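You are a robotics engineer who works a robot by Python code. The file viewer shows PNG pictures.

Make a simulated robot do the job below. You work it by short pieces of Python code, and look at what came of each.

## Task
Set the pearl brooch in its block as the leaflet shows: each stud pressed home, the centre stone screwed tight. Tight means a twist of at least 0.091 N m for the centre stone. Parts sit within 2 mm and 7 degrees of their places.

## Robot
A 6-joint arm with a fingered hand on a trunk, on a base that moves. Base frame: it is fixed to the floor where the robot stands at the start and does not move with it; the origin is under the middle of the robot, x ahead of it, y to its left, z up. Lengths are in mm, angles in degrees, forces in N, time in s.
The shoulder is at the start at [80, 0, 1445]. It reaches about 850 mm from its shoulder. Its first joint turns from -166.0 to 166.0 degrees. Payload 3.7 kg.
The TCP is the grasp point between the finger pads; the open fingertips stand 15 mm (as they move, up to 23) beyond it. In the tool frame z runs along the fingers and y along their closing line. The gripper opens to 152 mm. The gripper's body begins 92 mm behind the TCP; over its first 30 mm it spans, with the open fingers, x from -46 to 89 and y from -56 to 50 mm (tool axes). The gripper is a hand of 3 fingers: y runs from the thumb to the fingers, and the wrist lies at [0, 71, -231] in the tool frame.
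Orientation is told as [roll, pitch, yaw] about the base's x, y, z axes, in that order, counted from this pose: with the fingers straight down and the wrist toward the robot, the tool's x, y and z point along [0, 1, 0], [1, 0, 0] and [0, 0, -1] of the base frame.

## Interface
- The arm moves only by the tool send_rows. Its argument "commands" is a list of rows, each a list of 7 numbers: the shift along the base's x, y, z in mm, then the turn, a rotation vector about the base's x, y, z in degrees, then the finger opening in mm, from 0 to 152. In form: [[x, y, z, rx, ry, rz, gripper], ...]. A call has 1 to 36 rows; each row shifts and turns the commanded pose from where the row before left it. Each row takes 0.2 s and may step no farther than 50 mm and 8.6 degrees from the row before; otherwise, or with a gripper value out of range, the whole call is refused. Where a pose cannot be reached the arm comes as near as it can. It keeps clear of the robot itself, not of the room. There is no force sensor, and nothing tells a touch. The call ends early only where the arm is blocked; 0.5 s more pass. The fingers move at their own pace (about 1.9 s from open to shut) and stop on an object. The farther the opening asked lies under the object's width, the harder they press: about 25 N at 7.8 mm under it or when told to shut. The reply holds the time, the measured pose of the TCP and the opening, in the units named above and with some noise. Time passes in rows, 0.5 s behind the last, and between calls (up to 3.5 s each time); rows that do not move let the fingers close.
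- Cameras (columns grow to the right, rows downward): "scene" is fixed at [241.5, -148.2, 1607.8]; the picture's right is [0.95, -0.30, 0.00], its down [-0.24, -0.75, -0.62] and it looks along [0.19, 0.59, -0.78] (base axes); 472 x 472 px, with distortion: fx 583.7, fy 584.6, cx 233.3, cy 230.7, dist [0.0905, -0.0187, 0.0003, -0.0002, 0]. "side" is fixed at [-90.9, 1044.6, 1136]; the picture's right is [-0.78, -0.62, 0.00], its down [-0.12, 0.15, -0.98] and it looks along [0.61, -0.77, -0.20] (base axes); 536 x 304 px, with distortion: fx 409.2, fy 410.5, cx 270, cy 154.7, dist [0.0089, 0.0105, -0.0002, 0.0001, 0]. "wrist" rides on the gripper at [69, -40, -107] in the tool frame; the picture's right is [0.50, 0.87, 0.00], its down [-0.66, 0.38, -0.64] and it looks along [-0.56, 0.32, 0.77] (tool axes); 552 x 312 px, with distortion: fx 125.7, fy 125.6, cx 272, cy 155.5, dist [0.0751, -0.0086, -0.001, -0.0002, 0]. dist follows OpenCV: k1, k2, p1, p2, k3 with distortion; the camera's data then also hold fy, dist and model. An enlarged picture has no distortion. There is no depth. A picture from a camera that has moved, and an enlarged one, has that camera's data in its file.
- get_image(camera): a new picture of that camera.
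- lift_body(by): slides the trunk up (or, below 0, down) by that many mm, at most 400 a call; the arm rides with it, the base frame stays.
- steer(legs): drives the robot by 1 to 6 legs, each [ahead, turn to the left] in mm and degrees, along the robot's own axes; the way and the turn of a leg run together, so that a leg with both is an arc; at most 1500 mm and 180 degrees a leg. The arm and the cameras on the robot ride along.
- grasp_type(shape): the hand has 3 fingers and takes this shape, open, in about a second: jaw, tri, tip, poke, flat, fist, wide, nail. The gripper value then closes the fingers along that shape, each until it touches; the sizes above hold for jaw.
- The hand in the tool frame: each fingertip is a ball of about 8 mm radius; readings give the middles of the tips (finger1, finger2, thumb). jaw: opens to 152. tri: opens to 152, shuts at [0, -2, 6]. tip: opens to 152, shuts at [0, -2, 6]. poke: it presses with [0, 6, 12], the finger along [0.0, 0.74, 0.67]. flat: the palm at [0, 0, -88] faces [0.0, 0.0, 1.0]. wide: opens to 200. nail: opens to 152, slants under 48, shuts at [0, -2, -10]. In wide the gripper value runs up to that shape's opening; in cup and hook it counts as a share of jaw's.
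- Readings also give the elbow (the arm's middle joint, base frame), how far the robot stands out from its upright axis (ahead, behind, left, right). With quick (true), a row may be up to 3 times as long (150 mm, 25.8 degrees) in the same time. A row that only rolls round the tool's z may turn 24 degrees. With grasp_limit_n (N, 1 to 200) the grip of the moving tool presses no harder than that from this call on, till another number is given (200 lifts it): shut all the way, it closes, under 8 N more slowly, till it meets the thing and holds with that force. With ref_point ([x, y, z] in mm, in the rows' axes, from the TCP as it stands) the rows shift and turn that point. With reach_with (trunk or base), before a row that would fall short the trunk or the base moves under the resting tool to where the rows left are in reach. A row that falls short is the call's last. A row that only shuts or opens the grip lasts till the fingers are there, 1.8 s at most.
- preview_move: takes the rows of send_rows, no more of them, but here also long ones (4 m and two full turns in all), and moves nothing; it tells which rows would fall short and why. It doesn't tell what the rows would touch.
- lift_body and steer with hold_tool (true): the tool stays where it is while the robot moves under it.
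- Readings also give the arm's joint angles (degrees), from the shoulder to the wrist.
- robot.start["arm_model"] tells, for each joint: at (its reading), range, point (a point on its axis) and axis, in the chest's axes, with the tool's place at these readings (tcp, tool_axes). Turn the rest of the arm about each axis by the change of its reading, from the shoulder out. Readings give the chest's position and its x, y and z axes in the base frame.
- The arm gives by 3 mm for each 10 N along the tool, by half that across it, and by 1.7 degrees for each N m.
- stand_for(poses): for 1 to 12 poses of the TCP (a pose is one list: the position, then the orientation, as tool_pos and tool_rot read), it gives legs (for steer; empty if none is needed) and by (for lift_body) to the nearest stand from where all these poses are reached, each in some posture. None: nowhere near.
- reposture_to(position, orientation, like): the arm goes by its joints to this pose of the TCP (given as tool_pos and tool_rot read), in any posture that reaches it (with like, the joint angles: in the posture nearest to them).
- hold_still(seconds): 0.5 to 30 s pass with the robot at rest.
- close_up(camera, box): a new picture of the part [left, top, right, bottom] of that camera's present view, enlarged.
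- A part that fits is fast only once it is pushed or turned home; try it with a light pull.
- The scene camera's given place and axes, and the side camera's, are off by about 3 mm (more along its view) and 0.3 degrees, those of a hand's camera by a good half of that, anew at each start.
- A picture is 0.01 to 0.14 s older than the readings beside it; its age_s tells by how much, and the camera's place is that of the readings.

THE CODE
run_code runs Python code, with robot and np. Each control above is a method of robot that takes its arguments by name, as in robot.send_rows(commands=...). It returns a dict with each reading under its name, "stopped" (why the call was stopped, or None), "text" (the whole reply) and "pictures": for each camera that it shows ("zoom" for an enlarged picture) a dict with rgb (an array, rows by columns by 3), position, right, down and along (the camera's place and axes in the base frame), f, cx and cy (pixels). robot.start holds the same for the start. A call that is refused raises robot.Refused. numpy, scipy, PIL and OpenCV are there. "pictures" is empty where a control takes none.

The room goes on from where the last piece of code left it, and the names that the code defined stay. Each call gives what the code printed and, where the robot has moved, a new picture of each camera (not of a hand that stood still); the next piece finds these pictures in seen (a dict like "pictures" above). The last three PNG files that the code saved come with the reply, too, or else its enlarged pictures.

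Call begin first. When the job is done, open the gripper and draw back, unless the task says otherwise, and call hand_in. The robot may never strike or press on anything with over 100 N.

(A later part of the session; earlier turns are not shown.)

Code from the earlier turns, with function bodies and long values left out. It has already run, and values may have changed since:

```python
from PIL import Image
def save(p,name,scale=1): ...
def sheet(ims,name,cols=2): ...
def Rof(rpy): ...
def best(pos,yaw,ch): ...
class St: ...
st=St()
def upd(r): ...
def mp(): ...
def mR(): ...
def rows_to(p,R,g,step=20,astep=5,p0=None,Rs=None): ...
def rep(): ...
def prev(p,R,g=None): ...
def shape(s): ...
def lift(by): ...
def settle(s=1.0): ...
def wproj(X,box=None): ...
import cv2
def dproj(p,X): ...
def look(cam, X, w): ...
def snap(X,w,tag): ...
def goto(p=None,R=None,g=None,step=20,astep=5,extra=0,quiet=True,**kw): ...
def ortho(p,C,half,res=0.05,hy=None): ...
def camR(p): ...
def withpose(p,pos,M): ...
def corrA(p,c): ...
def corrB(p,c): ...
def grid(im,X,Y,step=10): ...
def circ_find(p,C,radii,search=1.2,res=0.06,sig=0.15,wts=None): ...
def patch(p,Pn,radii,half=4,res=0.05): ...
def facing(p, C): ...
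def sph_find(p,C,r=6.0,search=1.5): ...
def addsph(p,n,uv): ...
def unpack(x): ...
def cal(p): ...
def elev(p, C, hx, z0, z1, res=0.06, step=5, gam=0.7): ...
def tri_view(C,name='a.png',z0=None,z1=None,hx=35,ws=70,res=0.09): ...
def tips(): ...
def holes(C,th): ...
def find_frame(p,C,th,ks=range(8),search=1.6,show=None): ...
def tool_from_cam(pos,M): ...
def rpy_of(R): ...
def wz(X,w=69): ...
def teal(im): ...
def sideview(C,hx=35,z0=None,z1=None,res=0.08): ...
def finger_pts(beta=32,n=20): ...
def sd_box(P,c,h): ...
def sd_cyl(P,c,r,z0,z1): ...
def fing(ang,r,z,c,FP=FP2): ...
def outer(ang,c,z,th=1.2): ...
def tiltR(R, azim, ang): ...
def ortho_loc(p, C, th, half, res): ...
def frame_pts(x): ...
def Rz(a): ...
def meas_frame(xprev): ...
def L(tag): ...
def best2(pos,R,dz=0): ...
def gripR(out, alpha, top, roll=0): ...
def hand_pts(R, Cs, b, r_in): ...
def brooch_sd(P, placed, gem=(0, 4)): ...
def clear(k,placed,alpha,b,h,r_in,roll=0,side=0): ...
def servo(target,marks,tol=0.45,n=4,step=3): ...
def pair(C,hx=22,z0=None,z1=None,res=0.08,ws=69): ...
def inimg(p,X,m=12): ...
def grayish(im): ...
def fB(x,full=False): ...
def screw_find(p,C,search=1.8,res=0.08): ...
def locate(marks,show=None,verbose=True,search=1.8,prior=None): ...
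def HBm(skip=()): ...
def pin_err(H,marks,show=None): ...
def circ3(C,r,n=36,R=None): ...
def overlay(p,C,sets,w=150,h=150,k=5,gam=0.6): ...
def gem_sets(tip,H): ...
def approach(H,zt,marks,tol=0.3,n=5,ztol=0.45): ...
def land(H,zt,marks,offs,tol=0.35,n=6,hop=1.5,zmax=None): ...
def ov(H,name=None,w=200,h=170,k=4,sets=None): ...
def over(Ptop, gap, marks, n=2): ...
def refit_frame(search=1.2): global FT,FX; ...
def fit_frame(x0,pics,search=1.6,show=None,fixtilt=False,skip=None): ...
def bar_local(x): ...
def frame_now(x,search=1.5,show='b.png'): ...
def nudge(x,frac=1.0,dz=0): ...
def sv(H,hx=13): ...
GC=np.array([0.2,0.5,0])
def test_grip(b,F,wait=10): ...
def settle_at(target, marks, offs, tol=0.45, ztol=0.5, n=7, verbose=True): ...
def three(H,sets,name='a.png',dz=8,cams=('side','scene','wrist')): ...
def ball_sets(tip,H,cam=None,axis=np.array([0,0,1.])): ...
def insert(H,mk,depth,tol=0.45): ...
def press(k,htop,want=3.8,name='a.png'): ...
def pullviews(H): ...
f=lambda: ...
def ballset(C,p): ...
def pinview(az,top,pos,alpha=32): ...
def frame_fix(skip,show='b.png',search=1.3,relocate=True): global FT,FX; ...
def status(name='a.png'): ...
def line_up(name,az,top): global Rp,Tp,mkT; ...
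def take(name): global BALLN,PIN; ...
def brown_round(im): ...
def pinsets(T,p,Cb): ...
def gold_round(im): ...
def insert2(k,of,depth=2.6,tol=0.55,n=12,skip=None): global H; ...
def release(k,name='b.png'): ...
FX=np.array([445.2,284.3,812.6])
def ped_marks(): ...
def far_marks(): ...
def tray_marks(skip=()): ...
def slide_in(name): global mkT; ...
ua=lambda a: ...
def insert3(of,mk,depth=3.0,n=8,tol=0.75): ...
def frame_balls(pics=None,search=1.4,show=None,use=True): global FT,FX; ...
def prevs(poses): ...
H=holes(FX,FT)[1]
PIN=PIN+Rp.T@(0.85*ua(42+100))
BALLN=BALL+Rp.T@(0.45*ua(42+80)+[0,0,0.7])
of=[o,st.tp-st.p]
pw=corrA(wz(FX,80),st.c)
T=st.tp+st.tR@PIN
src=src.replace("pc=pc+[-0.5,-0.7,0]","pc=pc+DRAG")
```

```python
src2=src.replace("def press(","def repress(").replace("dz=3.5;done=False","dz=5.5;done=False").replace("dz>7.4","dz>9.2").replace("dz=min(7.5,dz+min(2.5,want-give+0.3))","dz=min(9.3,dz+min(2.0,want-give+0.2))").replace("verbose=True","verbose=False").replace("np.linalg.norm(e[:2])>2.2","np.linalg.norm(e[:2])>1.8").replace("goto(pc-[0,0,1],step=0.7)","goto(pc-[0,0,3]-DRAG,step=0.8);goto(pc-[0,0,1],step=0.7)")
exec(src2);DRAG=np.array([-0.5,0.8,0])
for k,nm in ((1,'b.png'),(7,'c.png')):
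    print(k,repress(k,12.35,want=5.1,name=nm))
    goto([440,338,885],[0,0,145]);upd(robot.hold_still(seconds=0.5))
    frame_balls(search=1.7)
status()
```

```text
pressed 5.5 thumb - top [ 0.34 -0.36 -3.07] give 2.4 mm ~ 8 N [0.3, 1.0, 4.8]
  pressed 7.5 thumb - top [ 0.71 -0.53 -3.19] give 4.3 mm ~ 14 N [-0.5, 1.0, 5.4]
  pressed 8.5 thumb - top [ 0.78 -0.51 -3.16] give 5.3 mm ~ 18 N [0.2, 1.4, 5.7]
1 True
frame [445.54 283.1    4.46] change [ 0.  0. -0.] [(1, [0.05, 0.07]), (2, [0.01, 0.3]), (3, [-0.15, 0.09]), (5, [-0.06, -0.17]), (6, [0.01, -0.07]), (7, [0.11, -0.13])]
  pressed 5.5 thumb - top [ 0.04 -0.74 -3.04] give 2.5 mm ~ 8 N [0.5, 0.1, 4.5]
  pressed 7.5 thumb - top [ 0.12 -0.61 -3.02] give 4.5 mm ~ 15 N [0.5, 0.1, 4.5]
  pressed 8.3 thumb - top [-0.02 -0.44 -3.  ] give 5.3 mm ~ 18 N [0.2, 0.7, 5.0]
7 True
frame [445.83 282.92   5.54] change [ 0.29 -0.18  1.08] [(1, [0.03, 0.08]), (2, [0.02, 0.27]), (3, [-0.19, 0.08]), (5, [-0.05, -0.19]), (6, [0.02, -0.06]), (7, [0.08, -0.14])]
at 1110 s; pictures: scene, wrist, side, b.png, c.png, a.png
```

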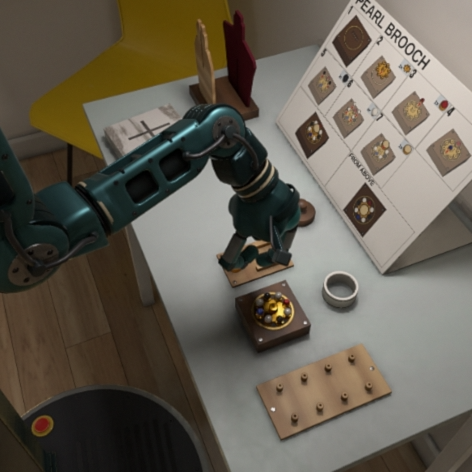

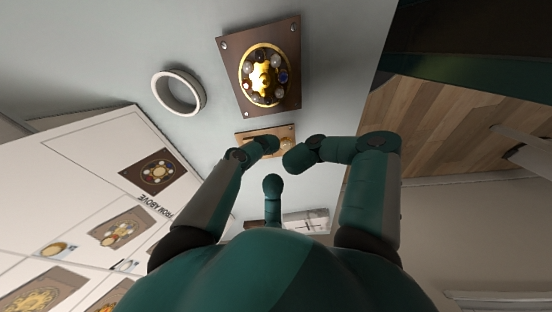

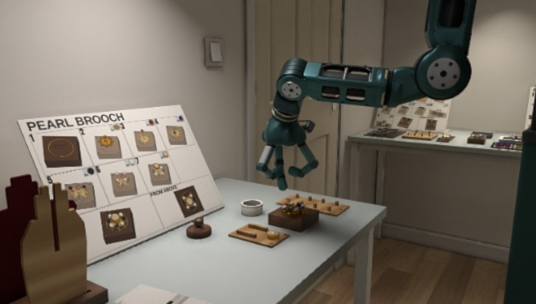

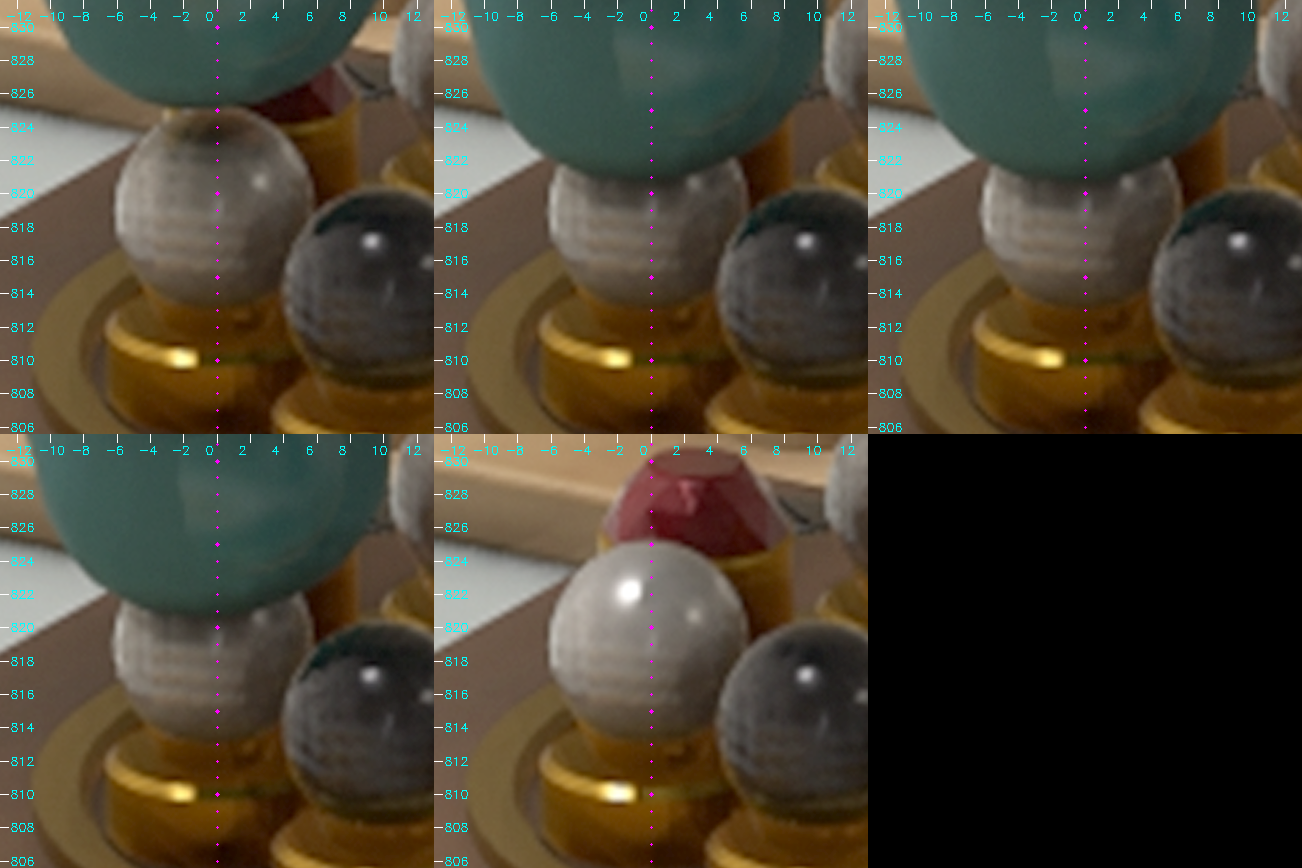

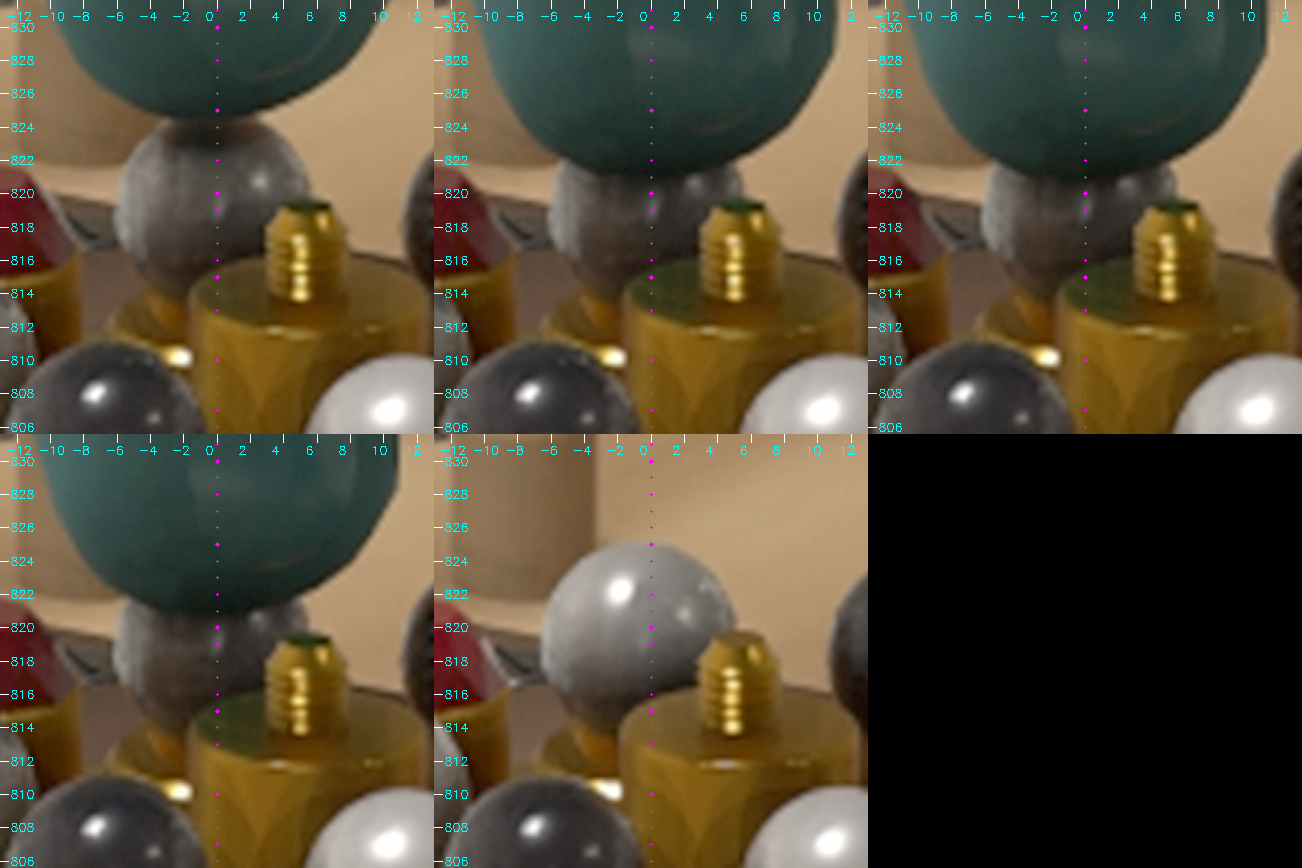

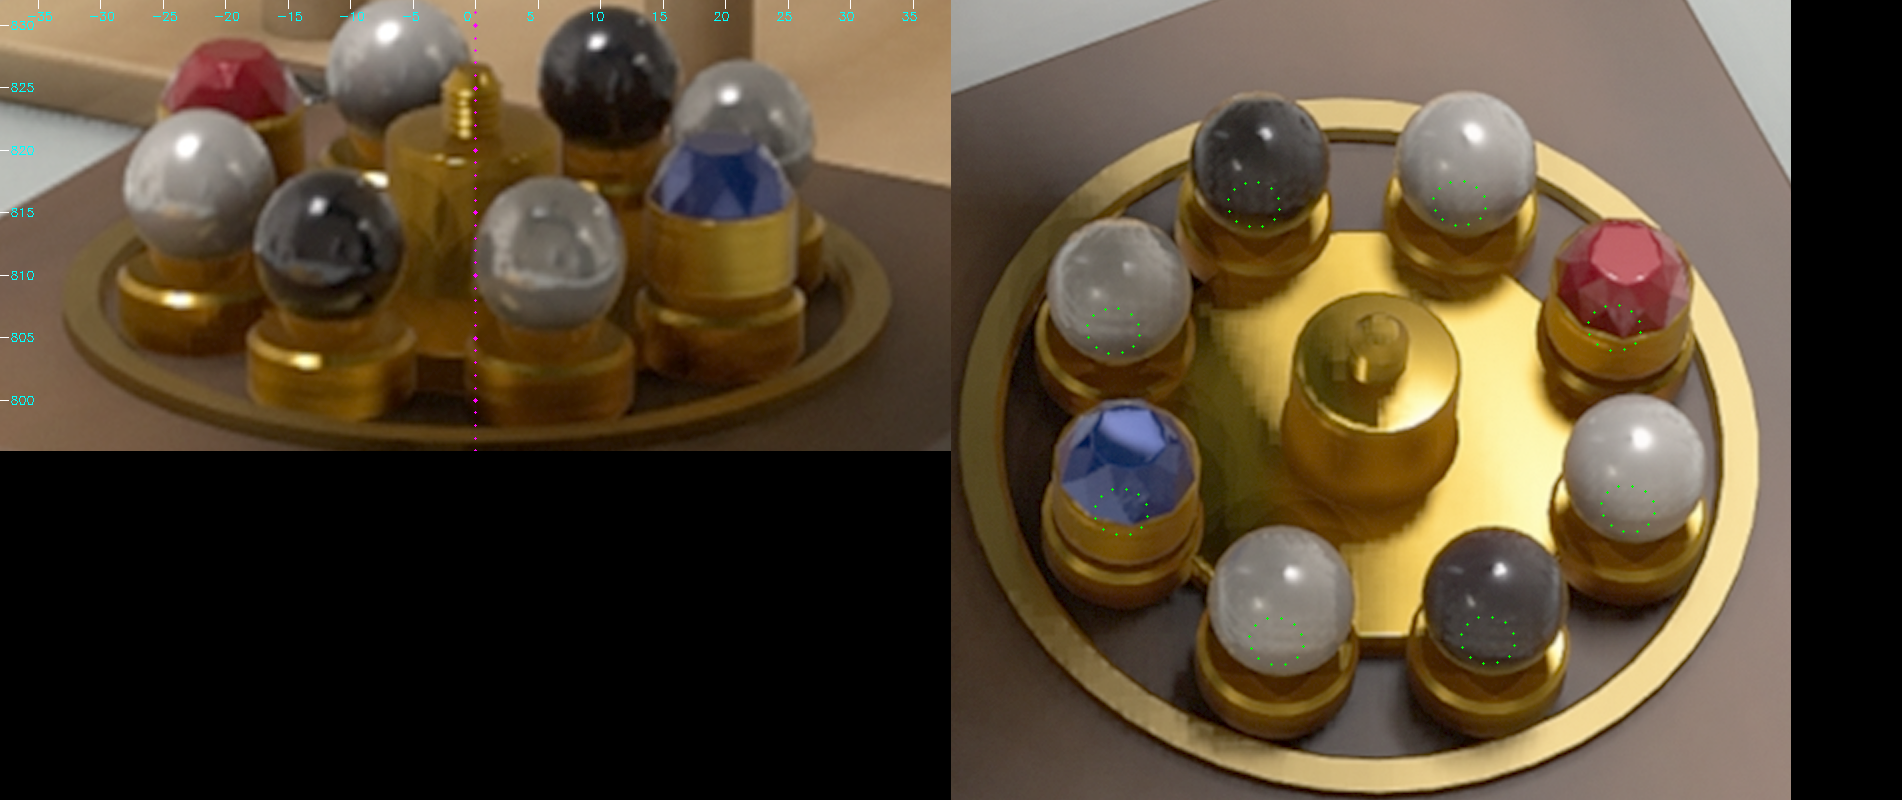

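```python
DRAG=np.array([-0.7,0.9,0])
for k in (6,5,3):
    print(k,repress(k,12.35,want=5.1,name='/tmp/x.png'))
    goto([440,338,885],[0,0,145]);upd(robot.hold_still(seconds=0.5))
    frame_balls(search=1.7)
status()
```

```text
pressed 5.5 thumb - top [ 0.3  -0.03 -3.49] give 2.0 mm ~ 7 N [-0.6, 1.5, 4.9]
  pressed 7.5 thumb - top [ 0.64 -0.12 -3.06] give 4.4 mm ~ 15 N [0.6, 2.6, 5.6]
  pressed 8.4 thumb - top [-0.2   0.42 -2.78] give 5.6 mm ~ 19 N [-0.3, 1.9, 6.4]
6 True
frame [445.27 282.68   7.68] change [-0.56 -0.24  2.14] [(1, [0.02, 0.08]), (2, [0.02, 0.25]), (3, [-0.18, 0.09]), (5, [-0.05, -0.16]), (6, [0.02, -0.07]), (7, [0.11, -0.13])]
  pressed 5.5 thumb - top [ 0.46  1.04 -3.1 ] give 2.4 mm ~ 8 N [-0.1, 0.5, 5.4]
  pressed 7.5 thumb - top [ 0.3   0.96 -3.21] give 4.3 mm ~ 14 N [-0.1, 0.5, 5.4]
  pressed 8.5 thumb - top [ 0.35  1.12 -3.34] give 5.2 mm ~ 17 N [0.2, 0.8, 6.2]
5 True
frame [445.27 282.68   7.68] change [ 0.  0. -0.] [(1, [0.02, 0.08]), (2, [0.01, 0.24]), (3, [-0.17, 0.1]), (5, [-0.06, -0.16]), (6, [0.02, -0.07]), (7, [0.12, -0.14])]
  pressed 5.5 thumb - top [ 0.9  -0.17 -2.73] give 2.8 mm ~ 9 N [-0.4, 1.8, 6.3]
  pressed 7.5 thumb - top [ 0.74 -0.05 -3.  ] give 4.5 mm ~ 15 N [0.4, 1.3, 5.8]
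  pressed 8.3 thumb - top [ 0.63  0.1  -3.16] give 5.1 mm ~ 17 N [0.2, 0.8, 4.9]
3 True
frame [445.36 282.73   7.33] change [ 0.08  0.04 -0.35] [(1, [0.04, 0.08]), (2, [0.01, 0.28]), (3, [-0.19, 0.08]), (5, [-0.05, -0.17]), (6, [0.02, -0.07]), (7, [0.1, -0.12])]
at 1170 s; pictures: scene, wrist, side, x.png, a.png
```

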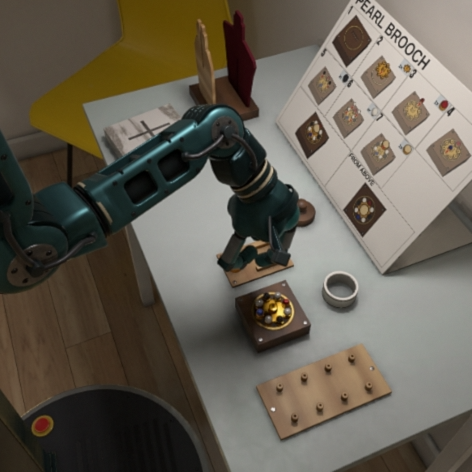

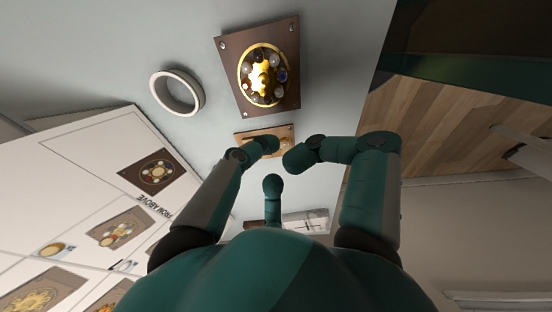

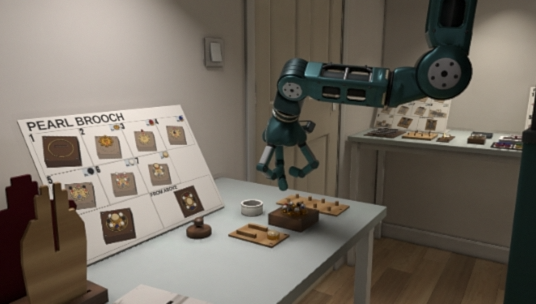

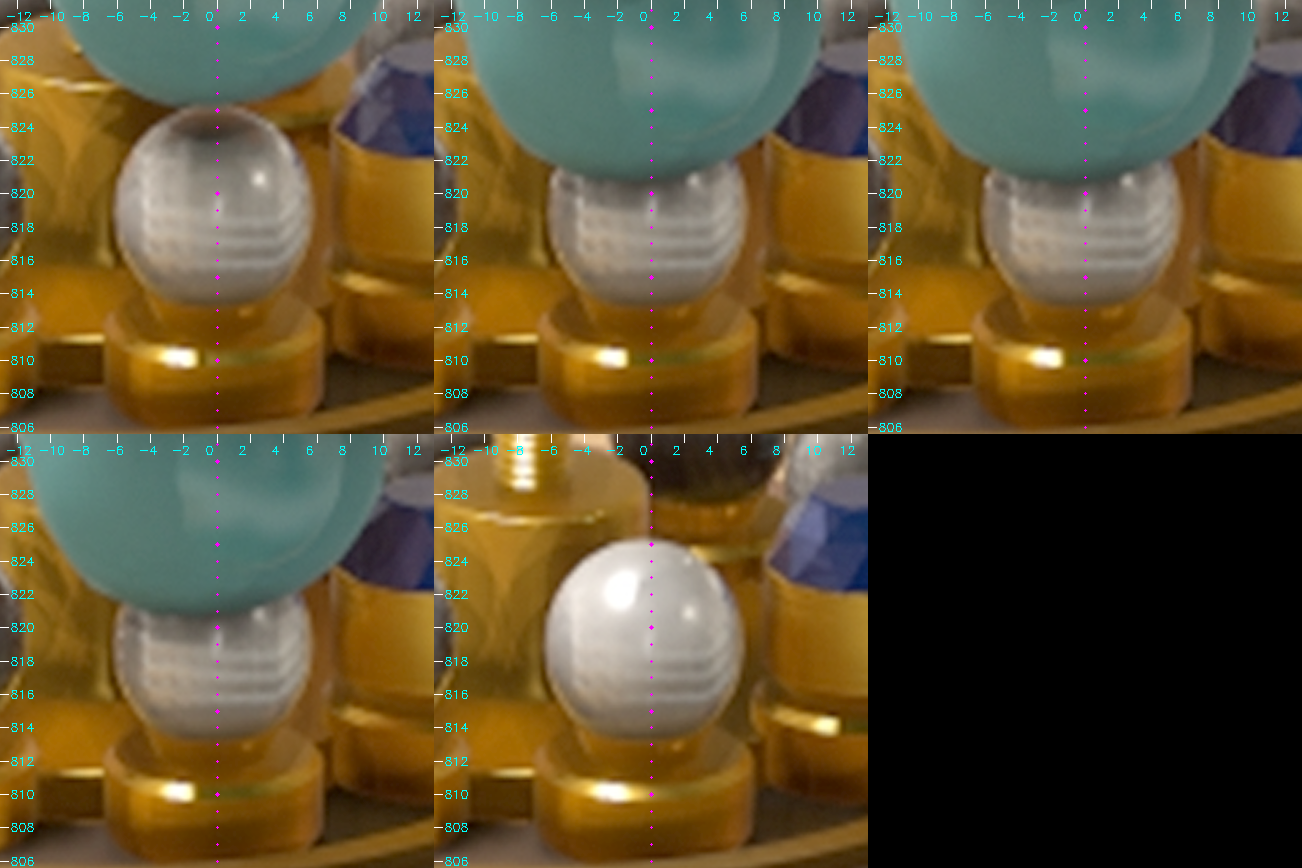

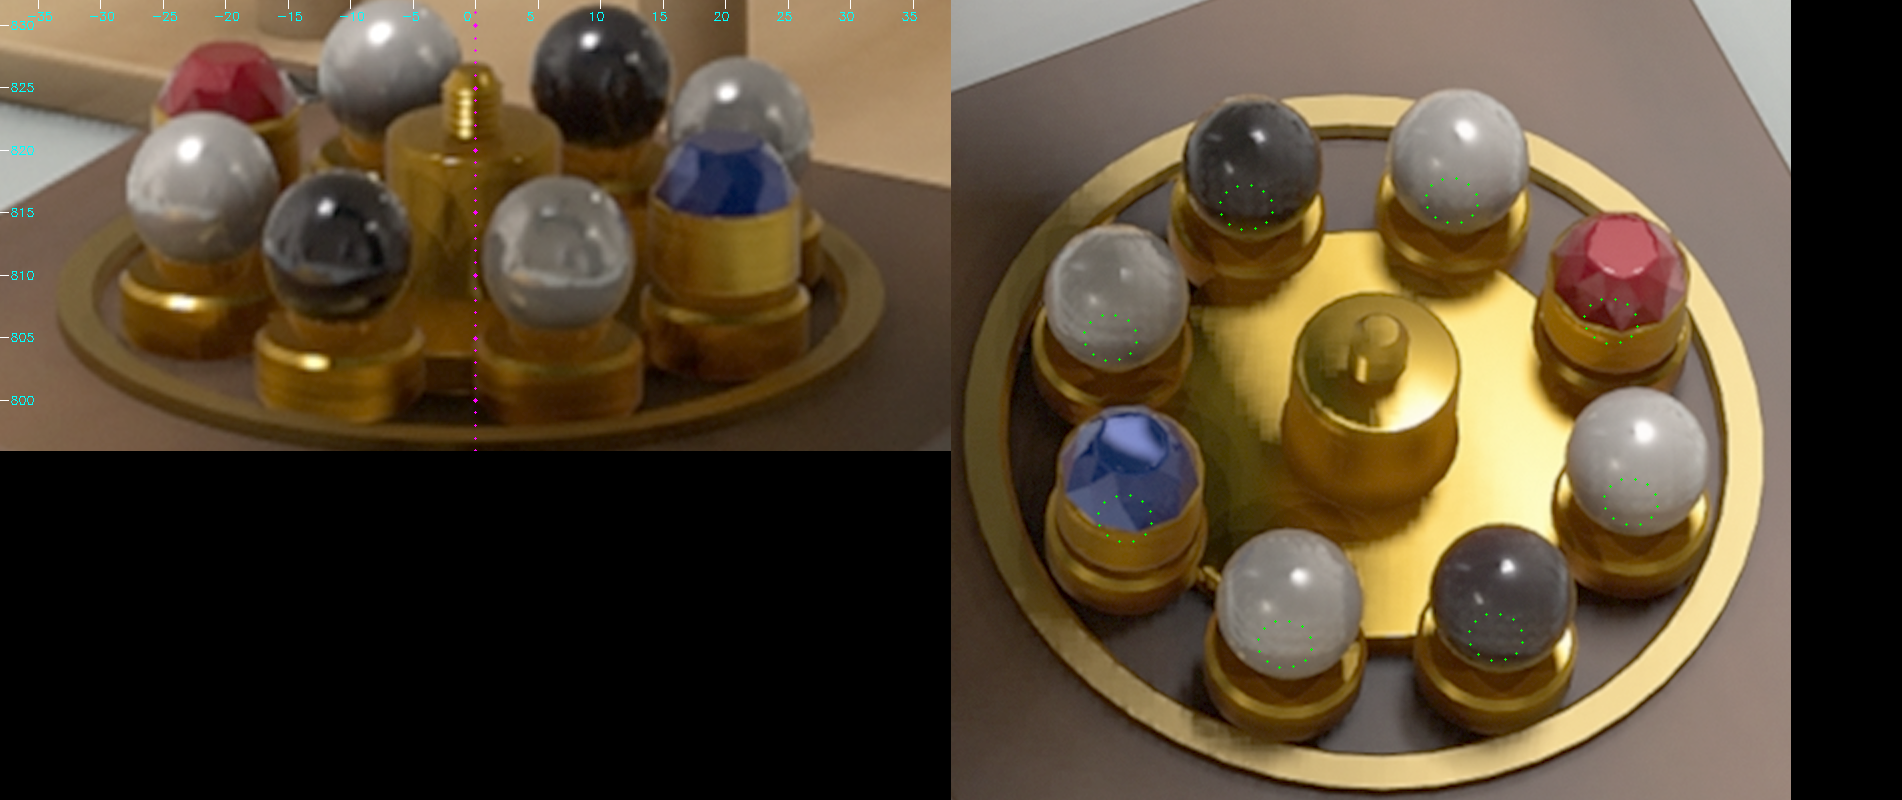

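```python
goto([450,230,905],[0,0,145]);shape('tip');upd(robot.hold_still(seconds=0.5))
SC=np.array([419.5,396,795.3])
ps=cal(look('scene',SC,36));im=patch(ps,SC,[13.5],18,0.05)
sheet([sideview(SC,20,781,808,0.04),im],'a.png',2)
r=robot.close_up(camera='side',box=[30,110,220,250]);save(r['pictures']['zoom'],'b.png',2)
```

```text
at 1173 s; pictures: scene, wrist, side, b.png
```

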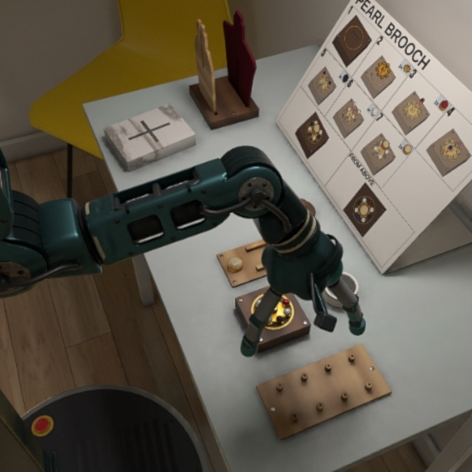

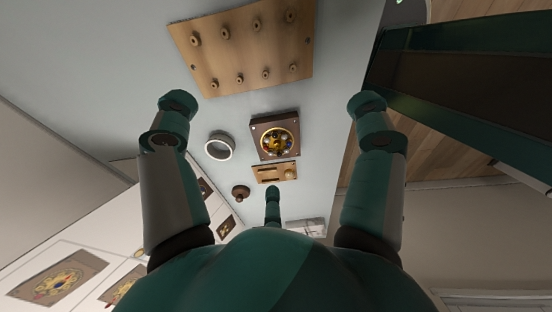

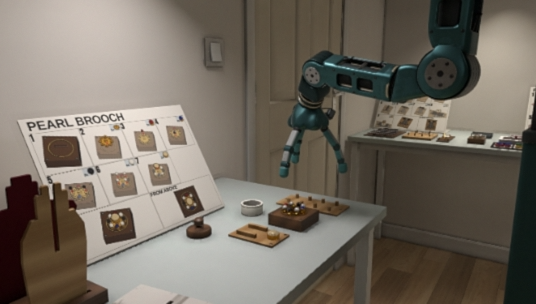

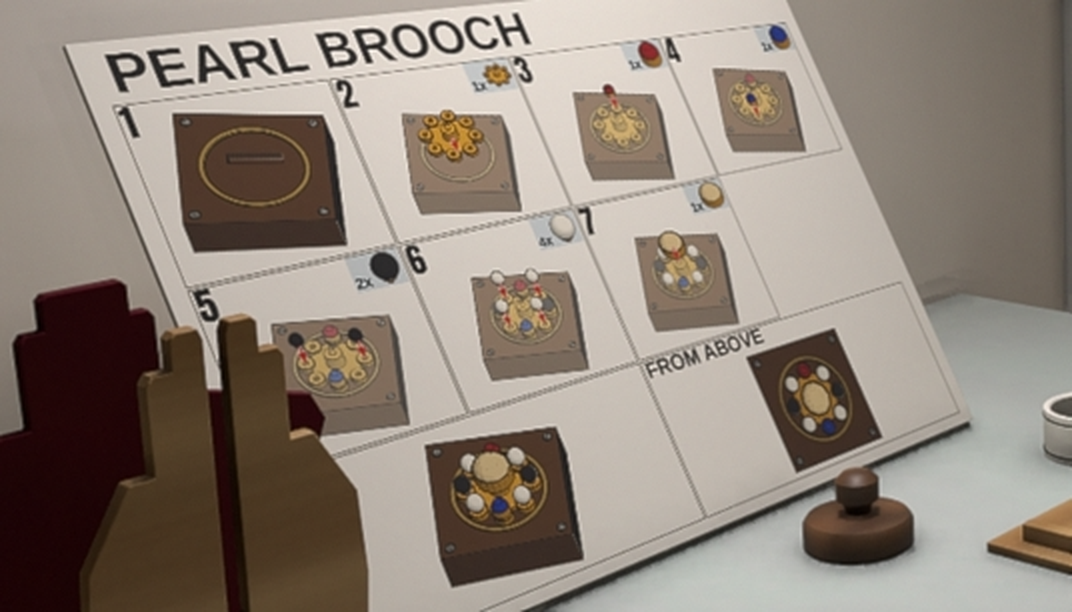

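View /workdir/runs/start0/a.png

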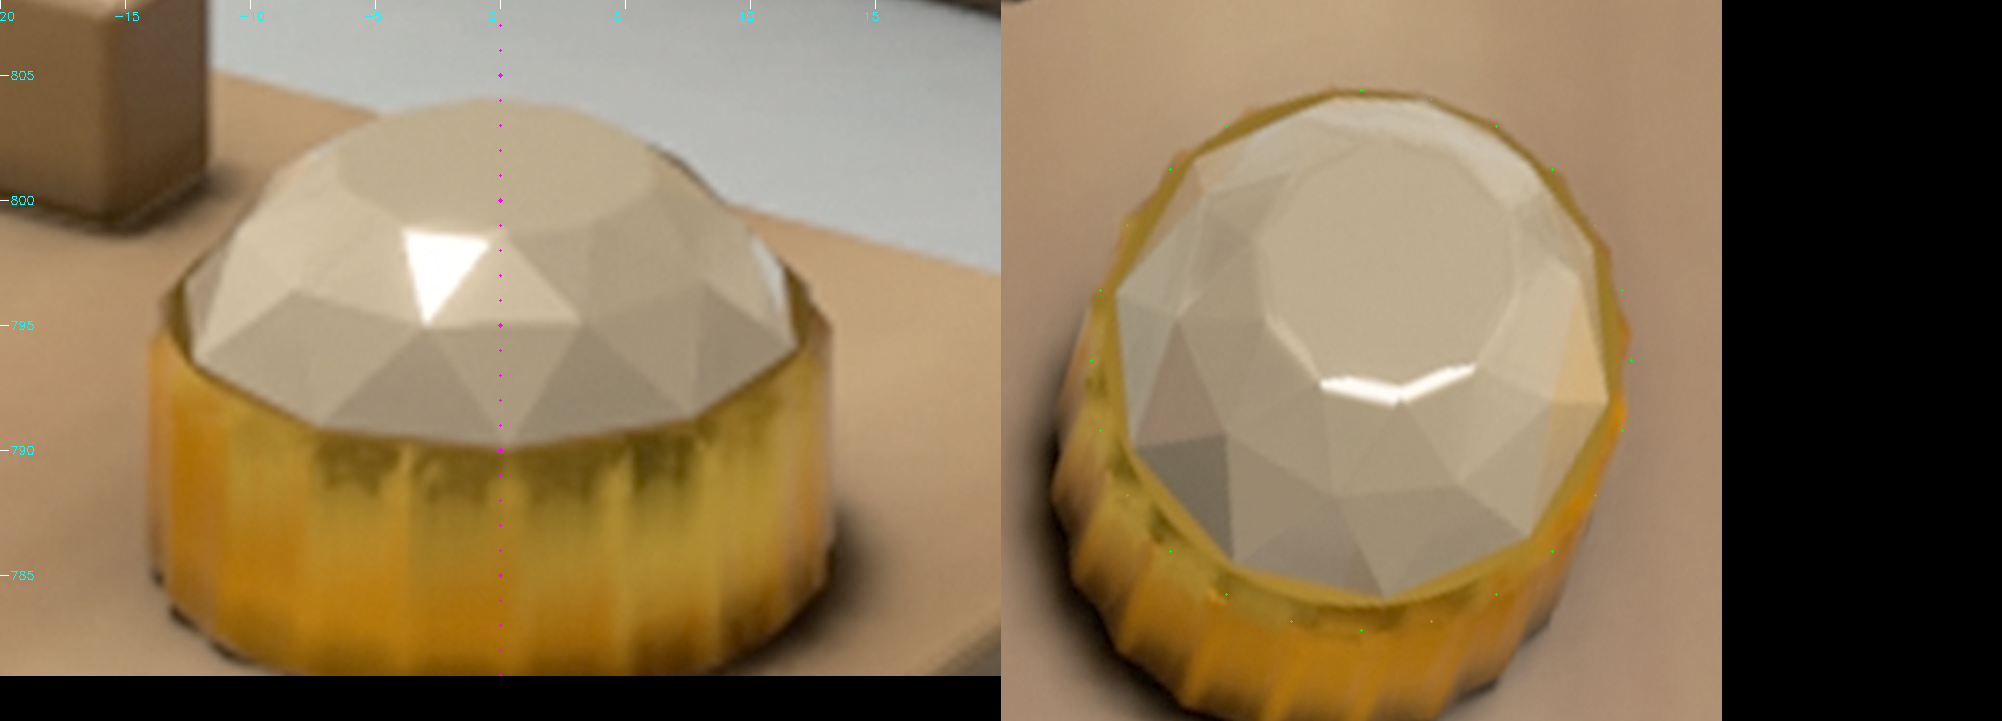

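```python
SC=np.array([419.47,396.4,795.4])
ps=cal(look('scene',[450,398,790],100));im,X_,Y_=ortho(ps,np.array([450,398,795.3]),60,0.12,hy=45)
im=im.copy()
for x in range(390,511,10):
    for y in range(360,441,10): cv2.circle(im,(int((x-390)/0.12),int((443-y)/0.12)),1,(0,255,0),-1)
Image.fromarray(im).save('a.png')
for yaw in (175,170,165,150,120,90,75,65,60,50,40):
    R_=Rof([0,0,yaw]);print(yaw,best2([445.3,283.5,840],R_),round(best2([419.5,396.4,802],R_)[0]))
```

```text
175 (np.float64(7.364229631940077), array([  -7.33,   -7.75,    0.  ,   91.98,   -9.88,  -45.17, -164.64])) 46
170 (np.float64(16.013070290644038), array([  -8.72,   -7.5 ,    0.  ,   91.74,  -15.27,  -46.57, -155.99])) 52
165 (np.float64(24.151318947578915), array([ -10.06,   -7.14,    0.  ,   91.4 ,  -20.13,  -48.5 , -147.85])) 58
150 (np.float64(45.07540947105559), array([ -13.55,   -5.47,    0.  ,   89.74,  -31.12,  -56.57, -126.92])) 52
120 (np.float64(38.64550827687431), array([-17.47,  -0.14,   0.  ,  84.03, -39.95, -76.35, -96.83])) 33
90 (np.float64(20.68549406538368), array([-17.35,   6.31,   0.  ,  76.23, -38.33, -94.31, -73.  ])) 20
75 (np.float64(13.340665430872235), array([ -16.13,    9.45,    0.  ,   72.08,  -34.78, -101.66,  -61.33])) 15
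65 (np.float64(9.161965916917936), array([ -14.99,   11.39,    0.  ,   69.41,  -31.52, -105.84,  -53.37])) 13
60 (np.float64(7.300122039164705), array([ -14.35,   12.3 ,    0.  ,   68.12,  -29.64, -107.7 ,  -49.3 ])) 12
50 (np.float64(4.045917216856424), array([ -12.92,   13.96,    0.  ,   65.73,  -25.4 , -110.95,  -41.  ])) 11
40 (np.float64(1.4291995748988455), array([ -11.35,   15.37,    0.  ,   63.64,  -20.6 , -113.57,  -32.48])) 10
at 1173 s; pictures: a.png
```

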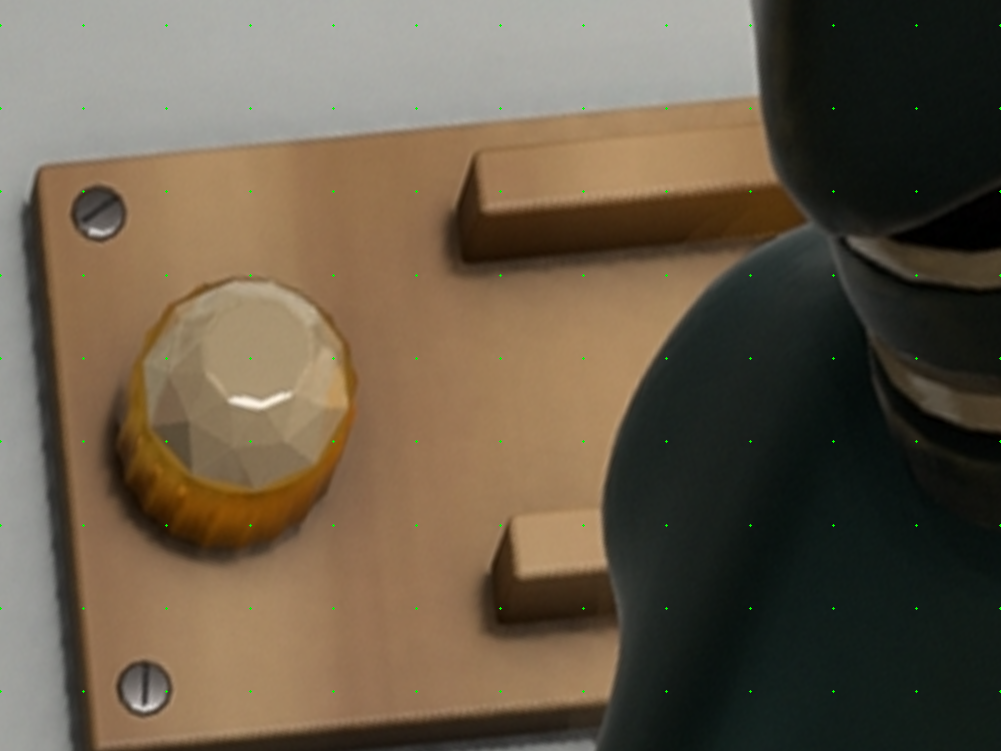

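```python
goto(g=38,extra=2);upd(robot.hold_still(seconds=1.5));print(tips())
Rs=Rof([0,0,181]);Ts=np.array([SC[0],SC[1],801.9])-Rs@GC
prevs([(Ts+[0,3.4,90],Rs),(Ts+[0,3.4,0],Rs),(Ts+[0,3.4,70],Rs),(np.array([445.3,287,865]),Rof([0,0,165])),(np.array([445.3,287,840]),Rof([0,0,165])),(np.array([445.3,287,840]),Rof([0,0,60]))])
goto(Ts+[0,3.4,90],Rs);goto(Ts+[0,3.4,22],step=10);upd(robot.hold_still(seconds=0.7));print(st.r['joint angles'])
tp,R,c=locate(far_marks(),show='b.png');print(tp-Ts)
def stone_sets(B,ax=np.array([0,0,1.])):
    # B: middle of the stone's underside
    return [(circ3(B,13.5,48),(0,255,255)),(circ3(B+10.15*ax,12.6,40),(255,0,255)),(circ3(B+16.3*ax,6.4,24),(0,255,0))]
def stone_views(B,name='a.png',extra=[],cams=('side','scene','wrist'),dz=7):
    C=B+[0,0,dz];ims=[]
    for cam in cams:
        p=corrA(wz(C),st.c) if cam=='wrist' else cal(look(cam,C,40 if cam=='side' else 50))
        s_=p['f']/((C-p['position'])@p['along']);w=int(46*s_);k=max(1,int(round(600/w)))
        ims.append(cv2.resize(overlay(p,C,stone_sets(B)+extra,w=w,h=w,k=k),(620,620),interpolation=cv2.INTER_AREA))
    sheet(ims,name,len(ims))
SB=np.array([SC[0],SC[1],785.35]);stone_views(SB)
```

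```text
open 35.6 r [25.8 27.2 26.4] z [6.2 6.7 5.8]
every row is in reach
fingertips at the last pose, as now bent (base frame): [[431.0, 306.0, 838.0], [471.0, 283.0, 837.0], [431.0, 260.0, 838.0]]
[-32.5, -6.0, 0.0, 87.7, -25.6, -48.5, -138.5]
loc [420.15 396.29 827.61] rpy [   0.01    0.11 -179.2 ] -cmd [ 0.18 -3.72  3.71] -read [ 1.95 -1.01  0.21] res [0.24 0.18 0.11 0.17]
[ 0.18 -0.32 25.71]
at 1182 s; pictures: scene, wrist, side, b.png, a.png
```

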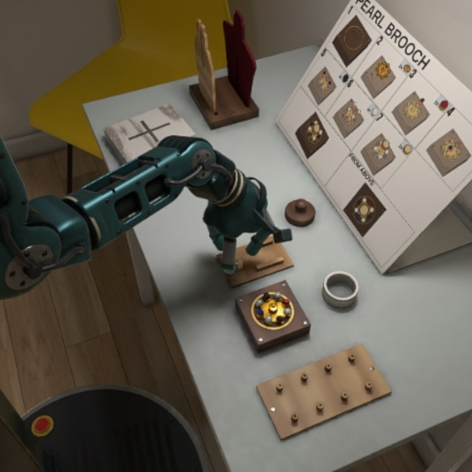

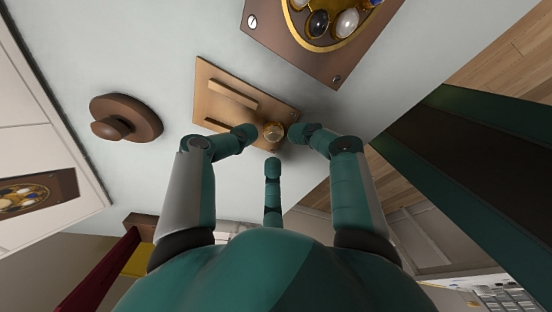

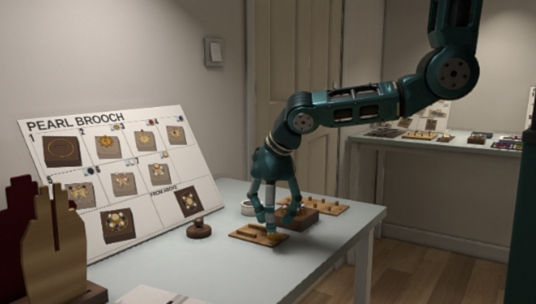

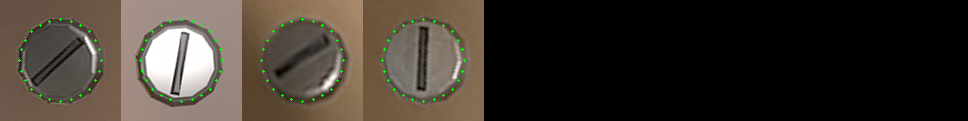

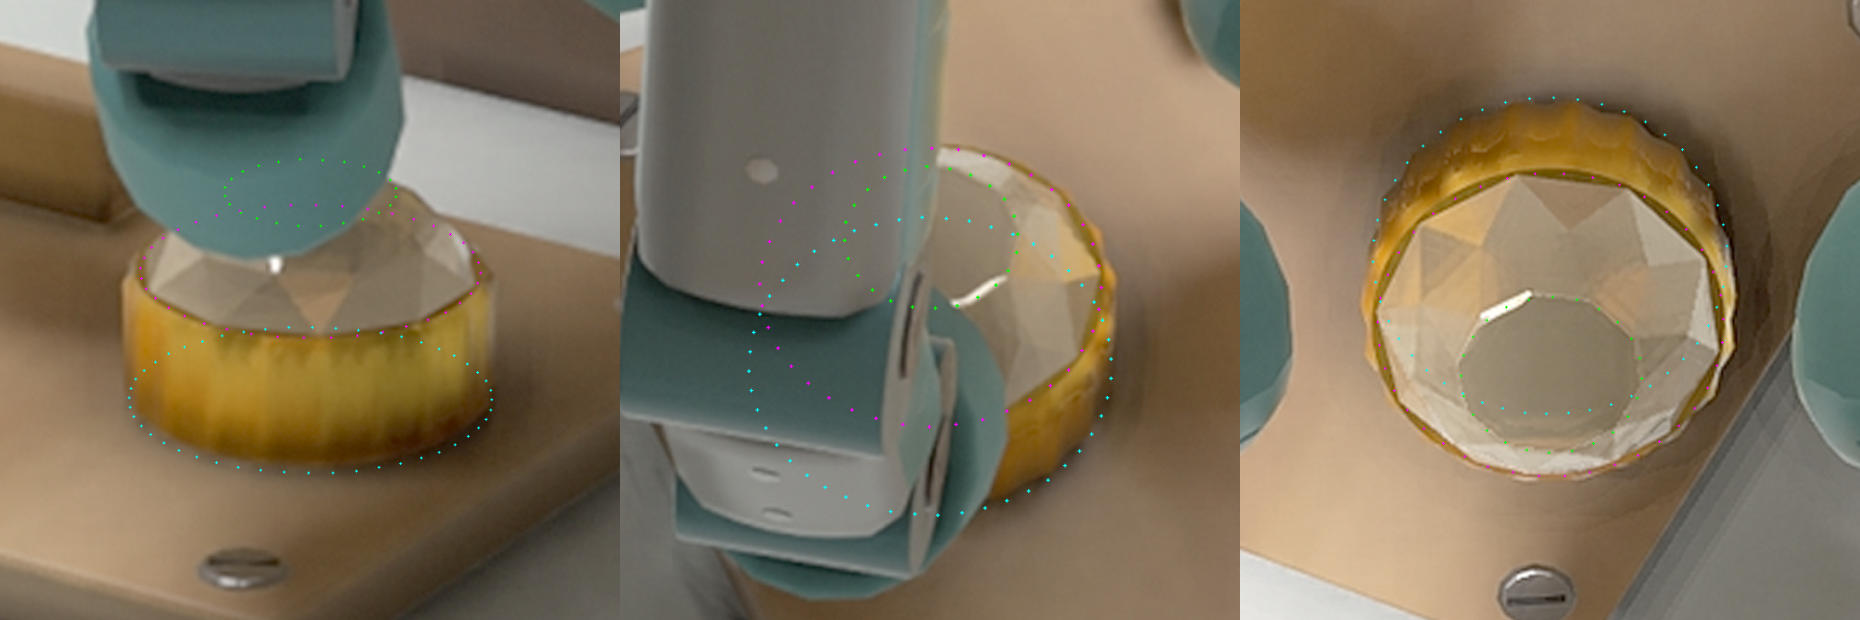

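```python
o=tp-st.p
goto(Ts+[0,0,6]-o,step=4);upd(robot.hold_still(seconds=0.5))
tp,R,c=locate(far_marks());o=0.3*o+0.7*(tp-st.p)
goto(Ts+[0,0,0.6]-o,step=1.5);upd(robot.hold_still(seconds=0.5))
of=[];print(settle_at(Ts,far_marks(),of,tol=0.7,ztol=0.45,n=7),tips())
stone_views(SB)
```

```text
loc [419.66 396.8  807.66] rpy [   0.06    0.14 -178.96] -cmd [-0.13 -3.53  3.48] -read [-0.84  0.1   0.06] res [0.03 0.04]
  off target [ 0.37 -0.29  0.14] true-cmd [ 0.33 -3.88  3.09]
True open 35.9 r [25.8 26.2 27. ] z [6.2 6.3 6.7]
at 1186 s; pictures: scene, wrist, side, a.png
```

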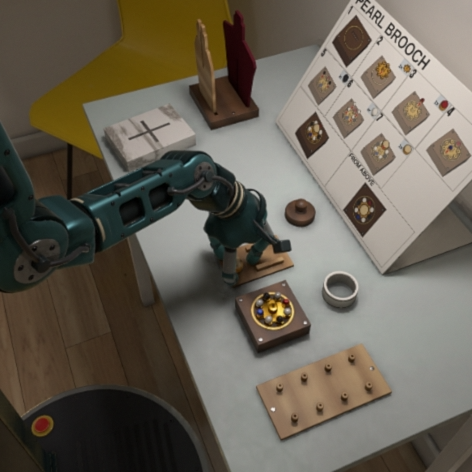

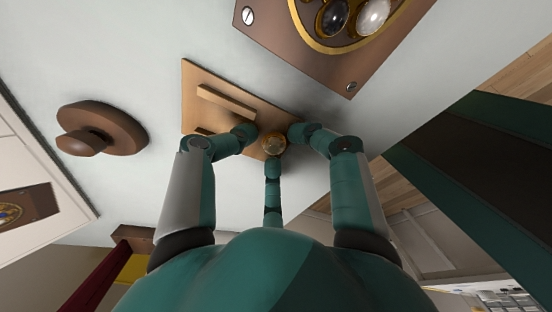

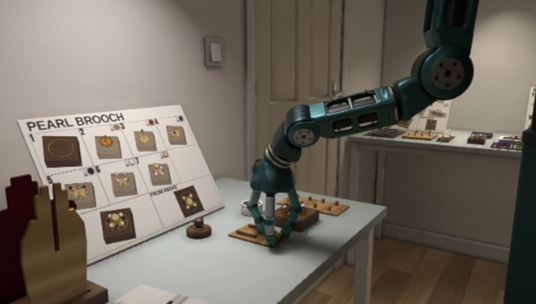

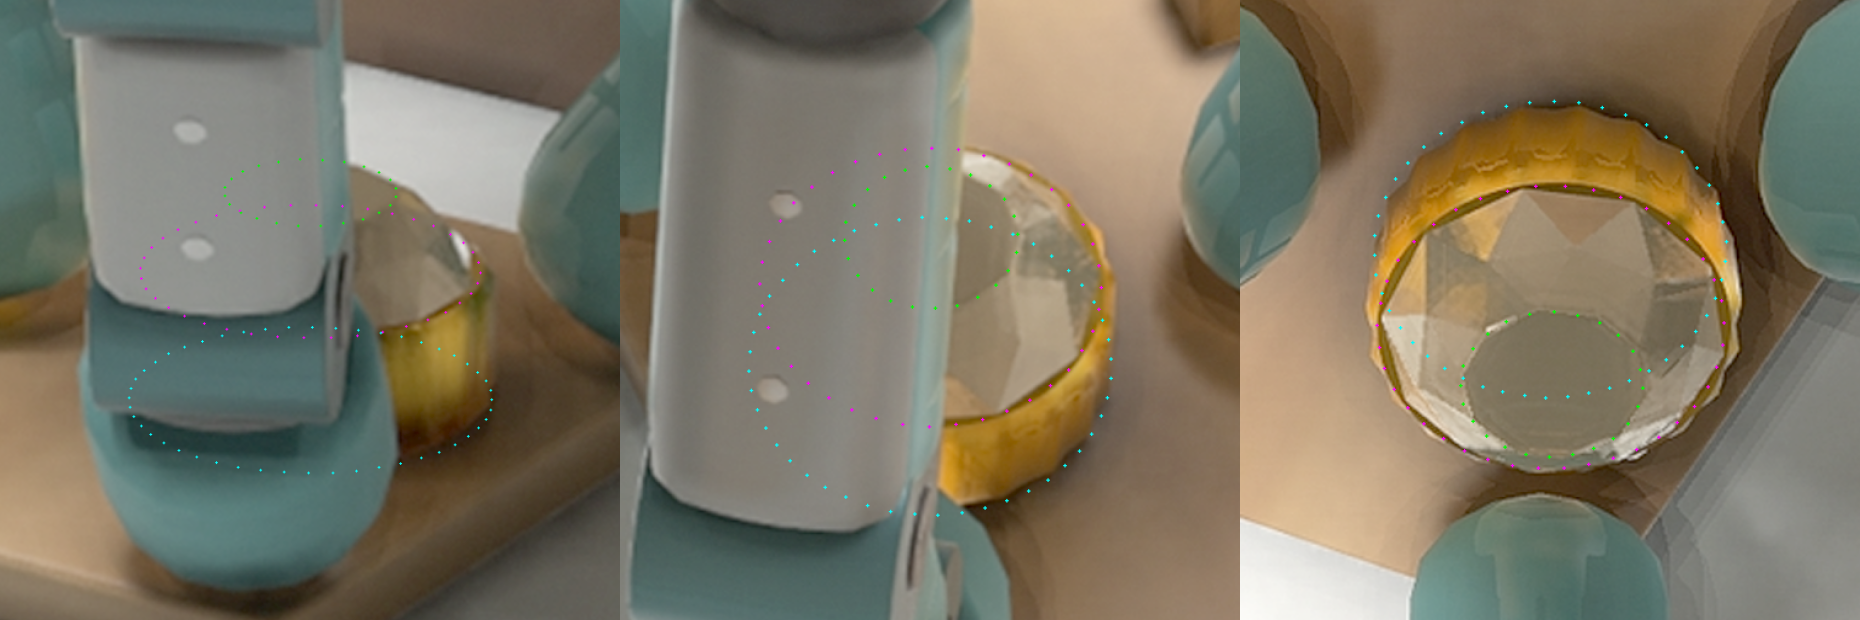

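```python
goto(g=0,extra=4,grasp_limit_n=5);upd(robot.hold_still(seconds=1.0));print(tips(),st.r['fingertips'])
tp,R,c=locate(far_marks());STN=R.T@(SB-tp);print(STN)
stone_views(SB,'b.png')
goto(st.p+[0,0,8],step=1.5);upd(robot.hold_still(seconds=0.7));print(tips())
tp,R,c=locate(far_marks());stone_views(tp+R@STN)
```

```text
open 22.1 r [20.3 20.8 19.1] z [6.3 6.2 6.1] [[17.2, 10.7, 6.3], [-17.9, 10.5, 6.2], [-0.6, -19.1, 6.1]]
loc [420.25 396.23 801.71] rpy [   0.06    0.15 -179.02] -cmd [ 0.25 -3.97  2.76] -read [-0.75 -1.47  0.31] res [0.04 0.04]
[-0.2   0.82 16.36]
open 22.1 r [20.3 20.8 19.1] z [6.3 6.2 6.1]
loc [420.1  396.64 810.32] rpy [   0.08    0.25 -179.09] -cmd [ 0.1  -3.56  3.37] -read [ 0.3  -0.96  0.12] res [0.14 0.09 0.31]
at 1191 s; pictures: scene, wrist, side, b.png, a.png
```

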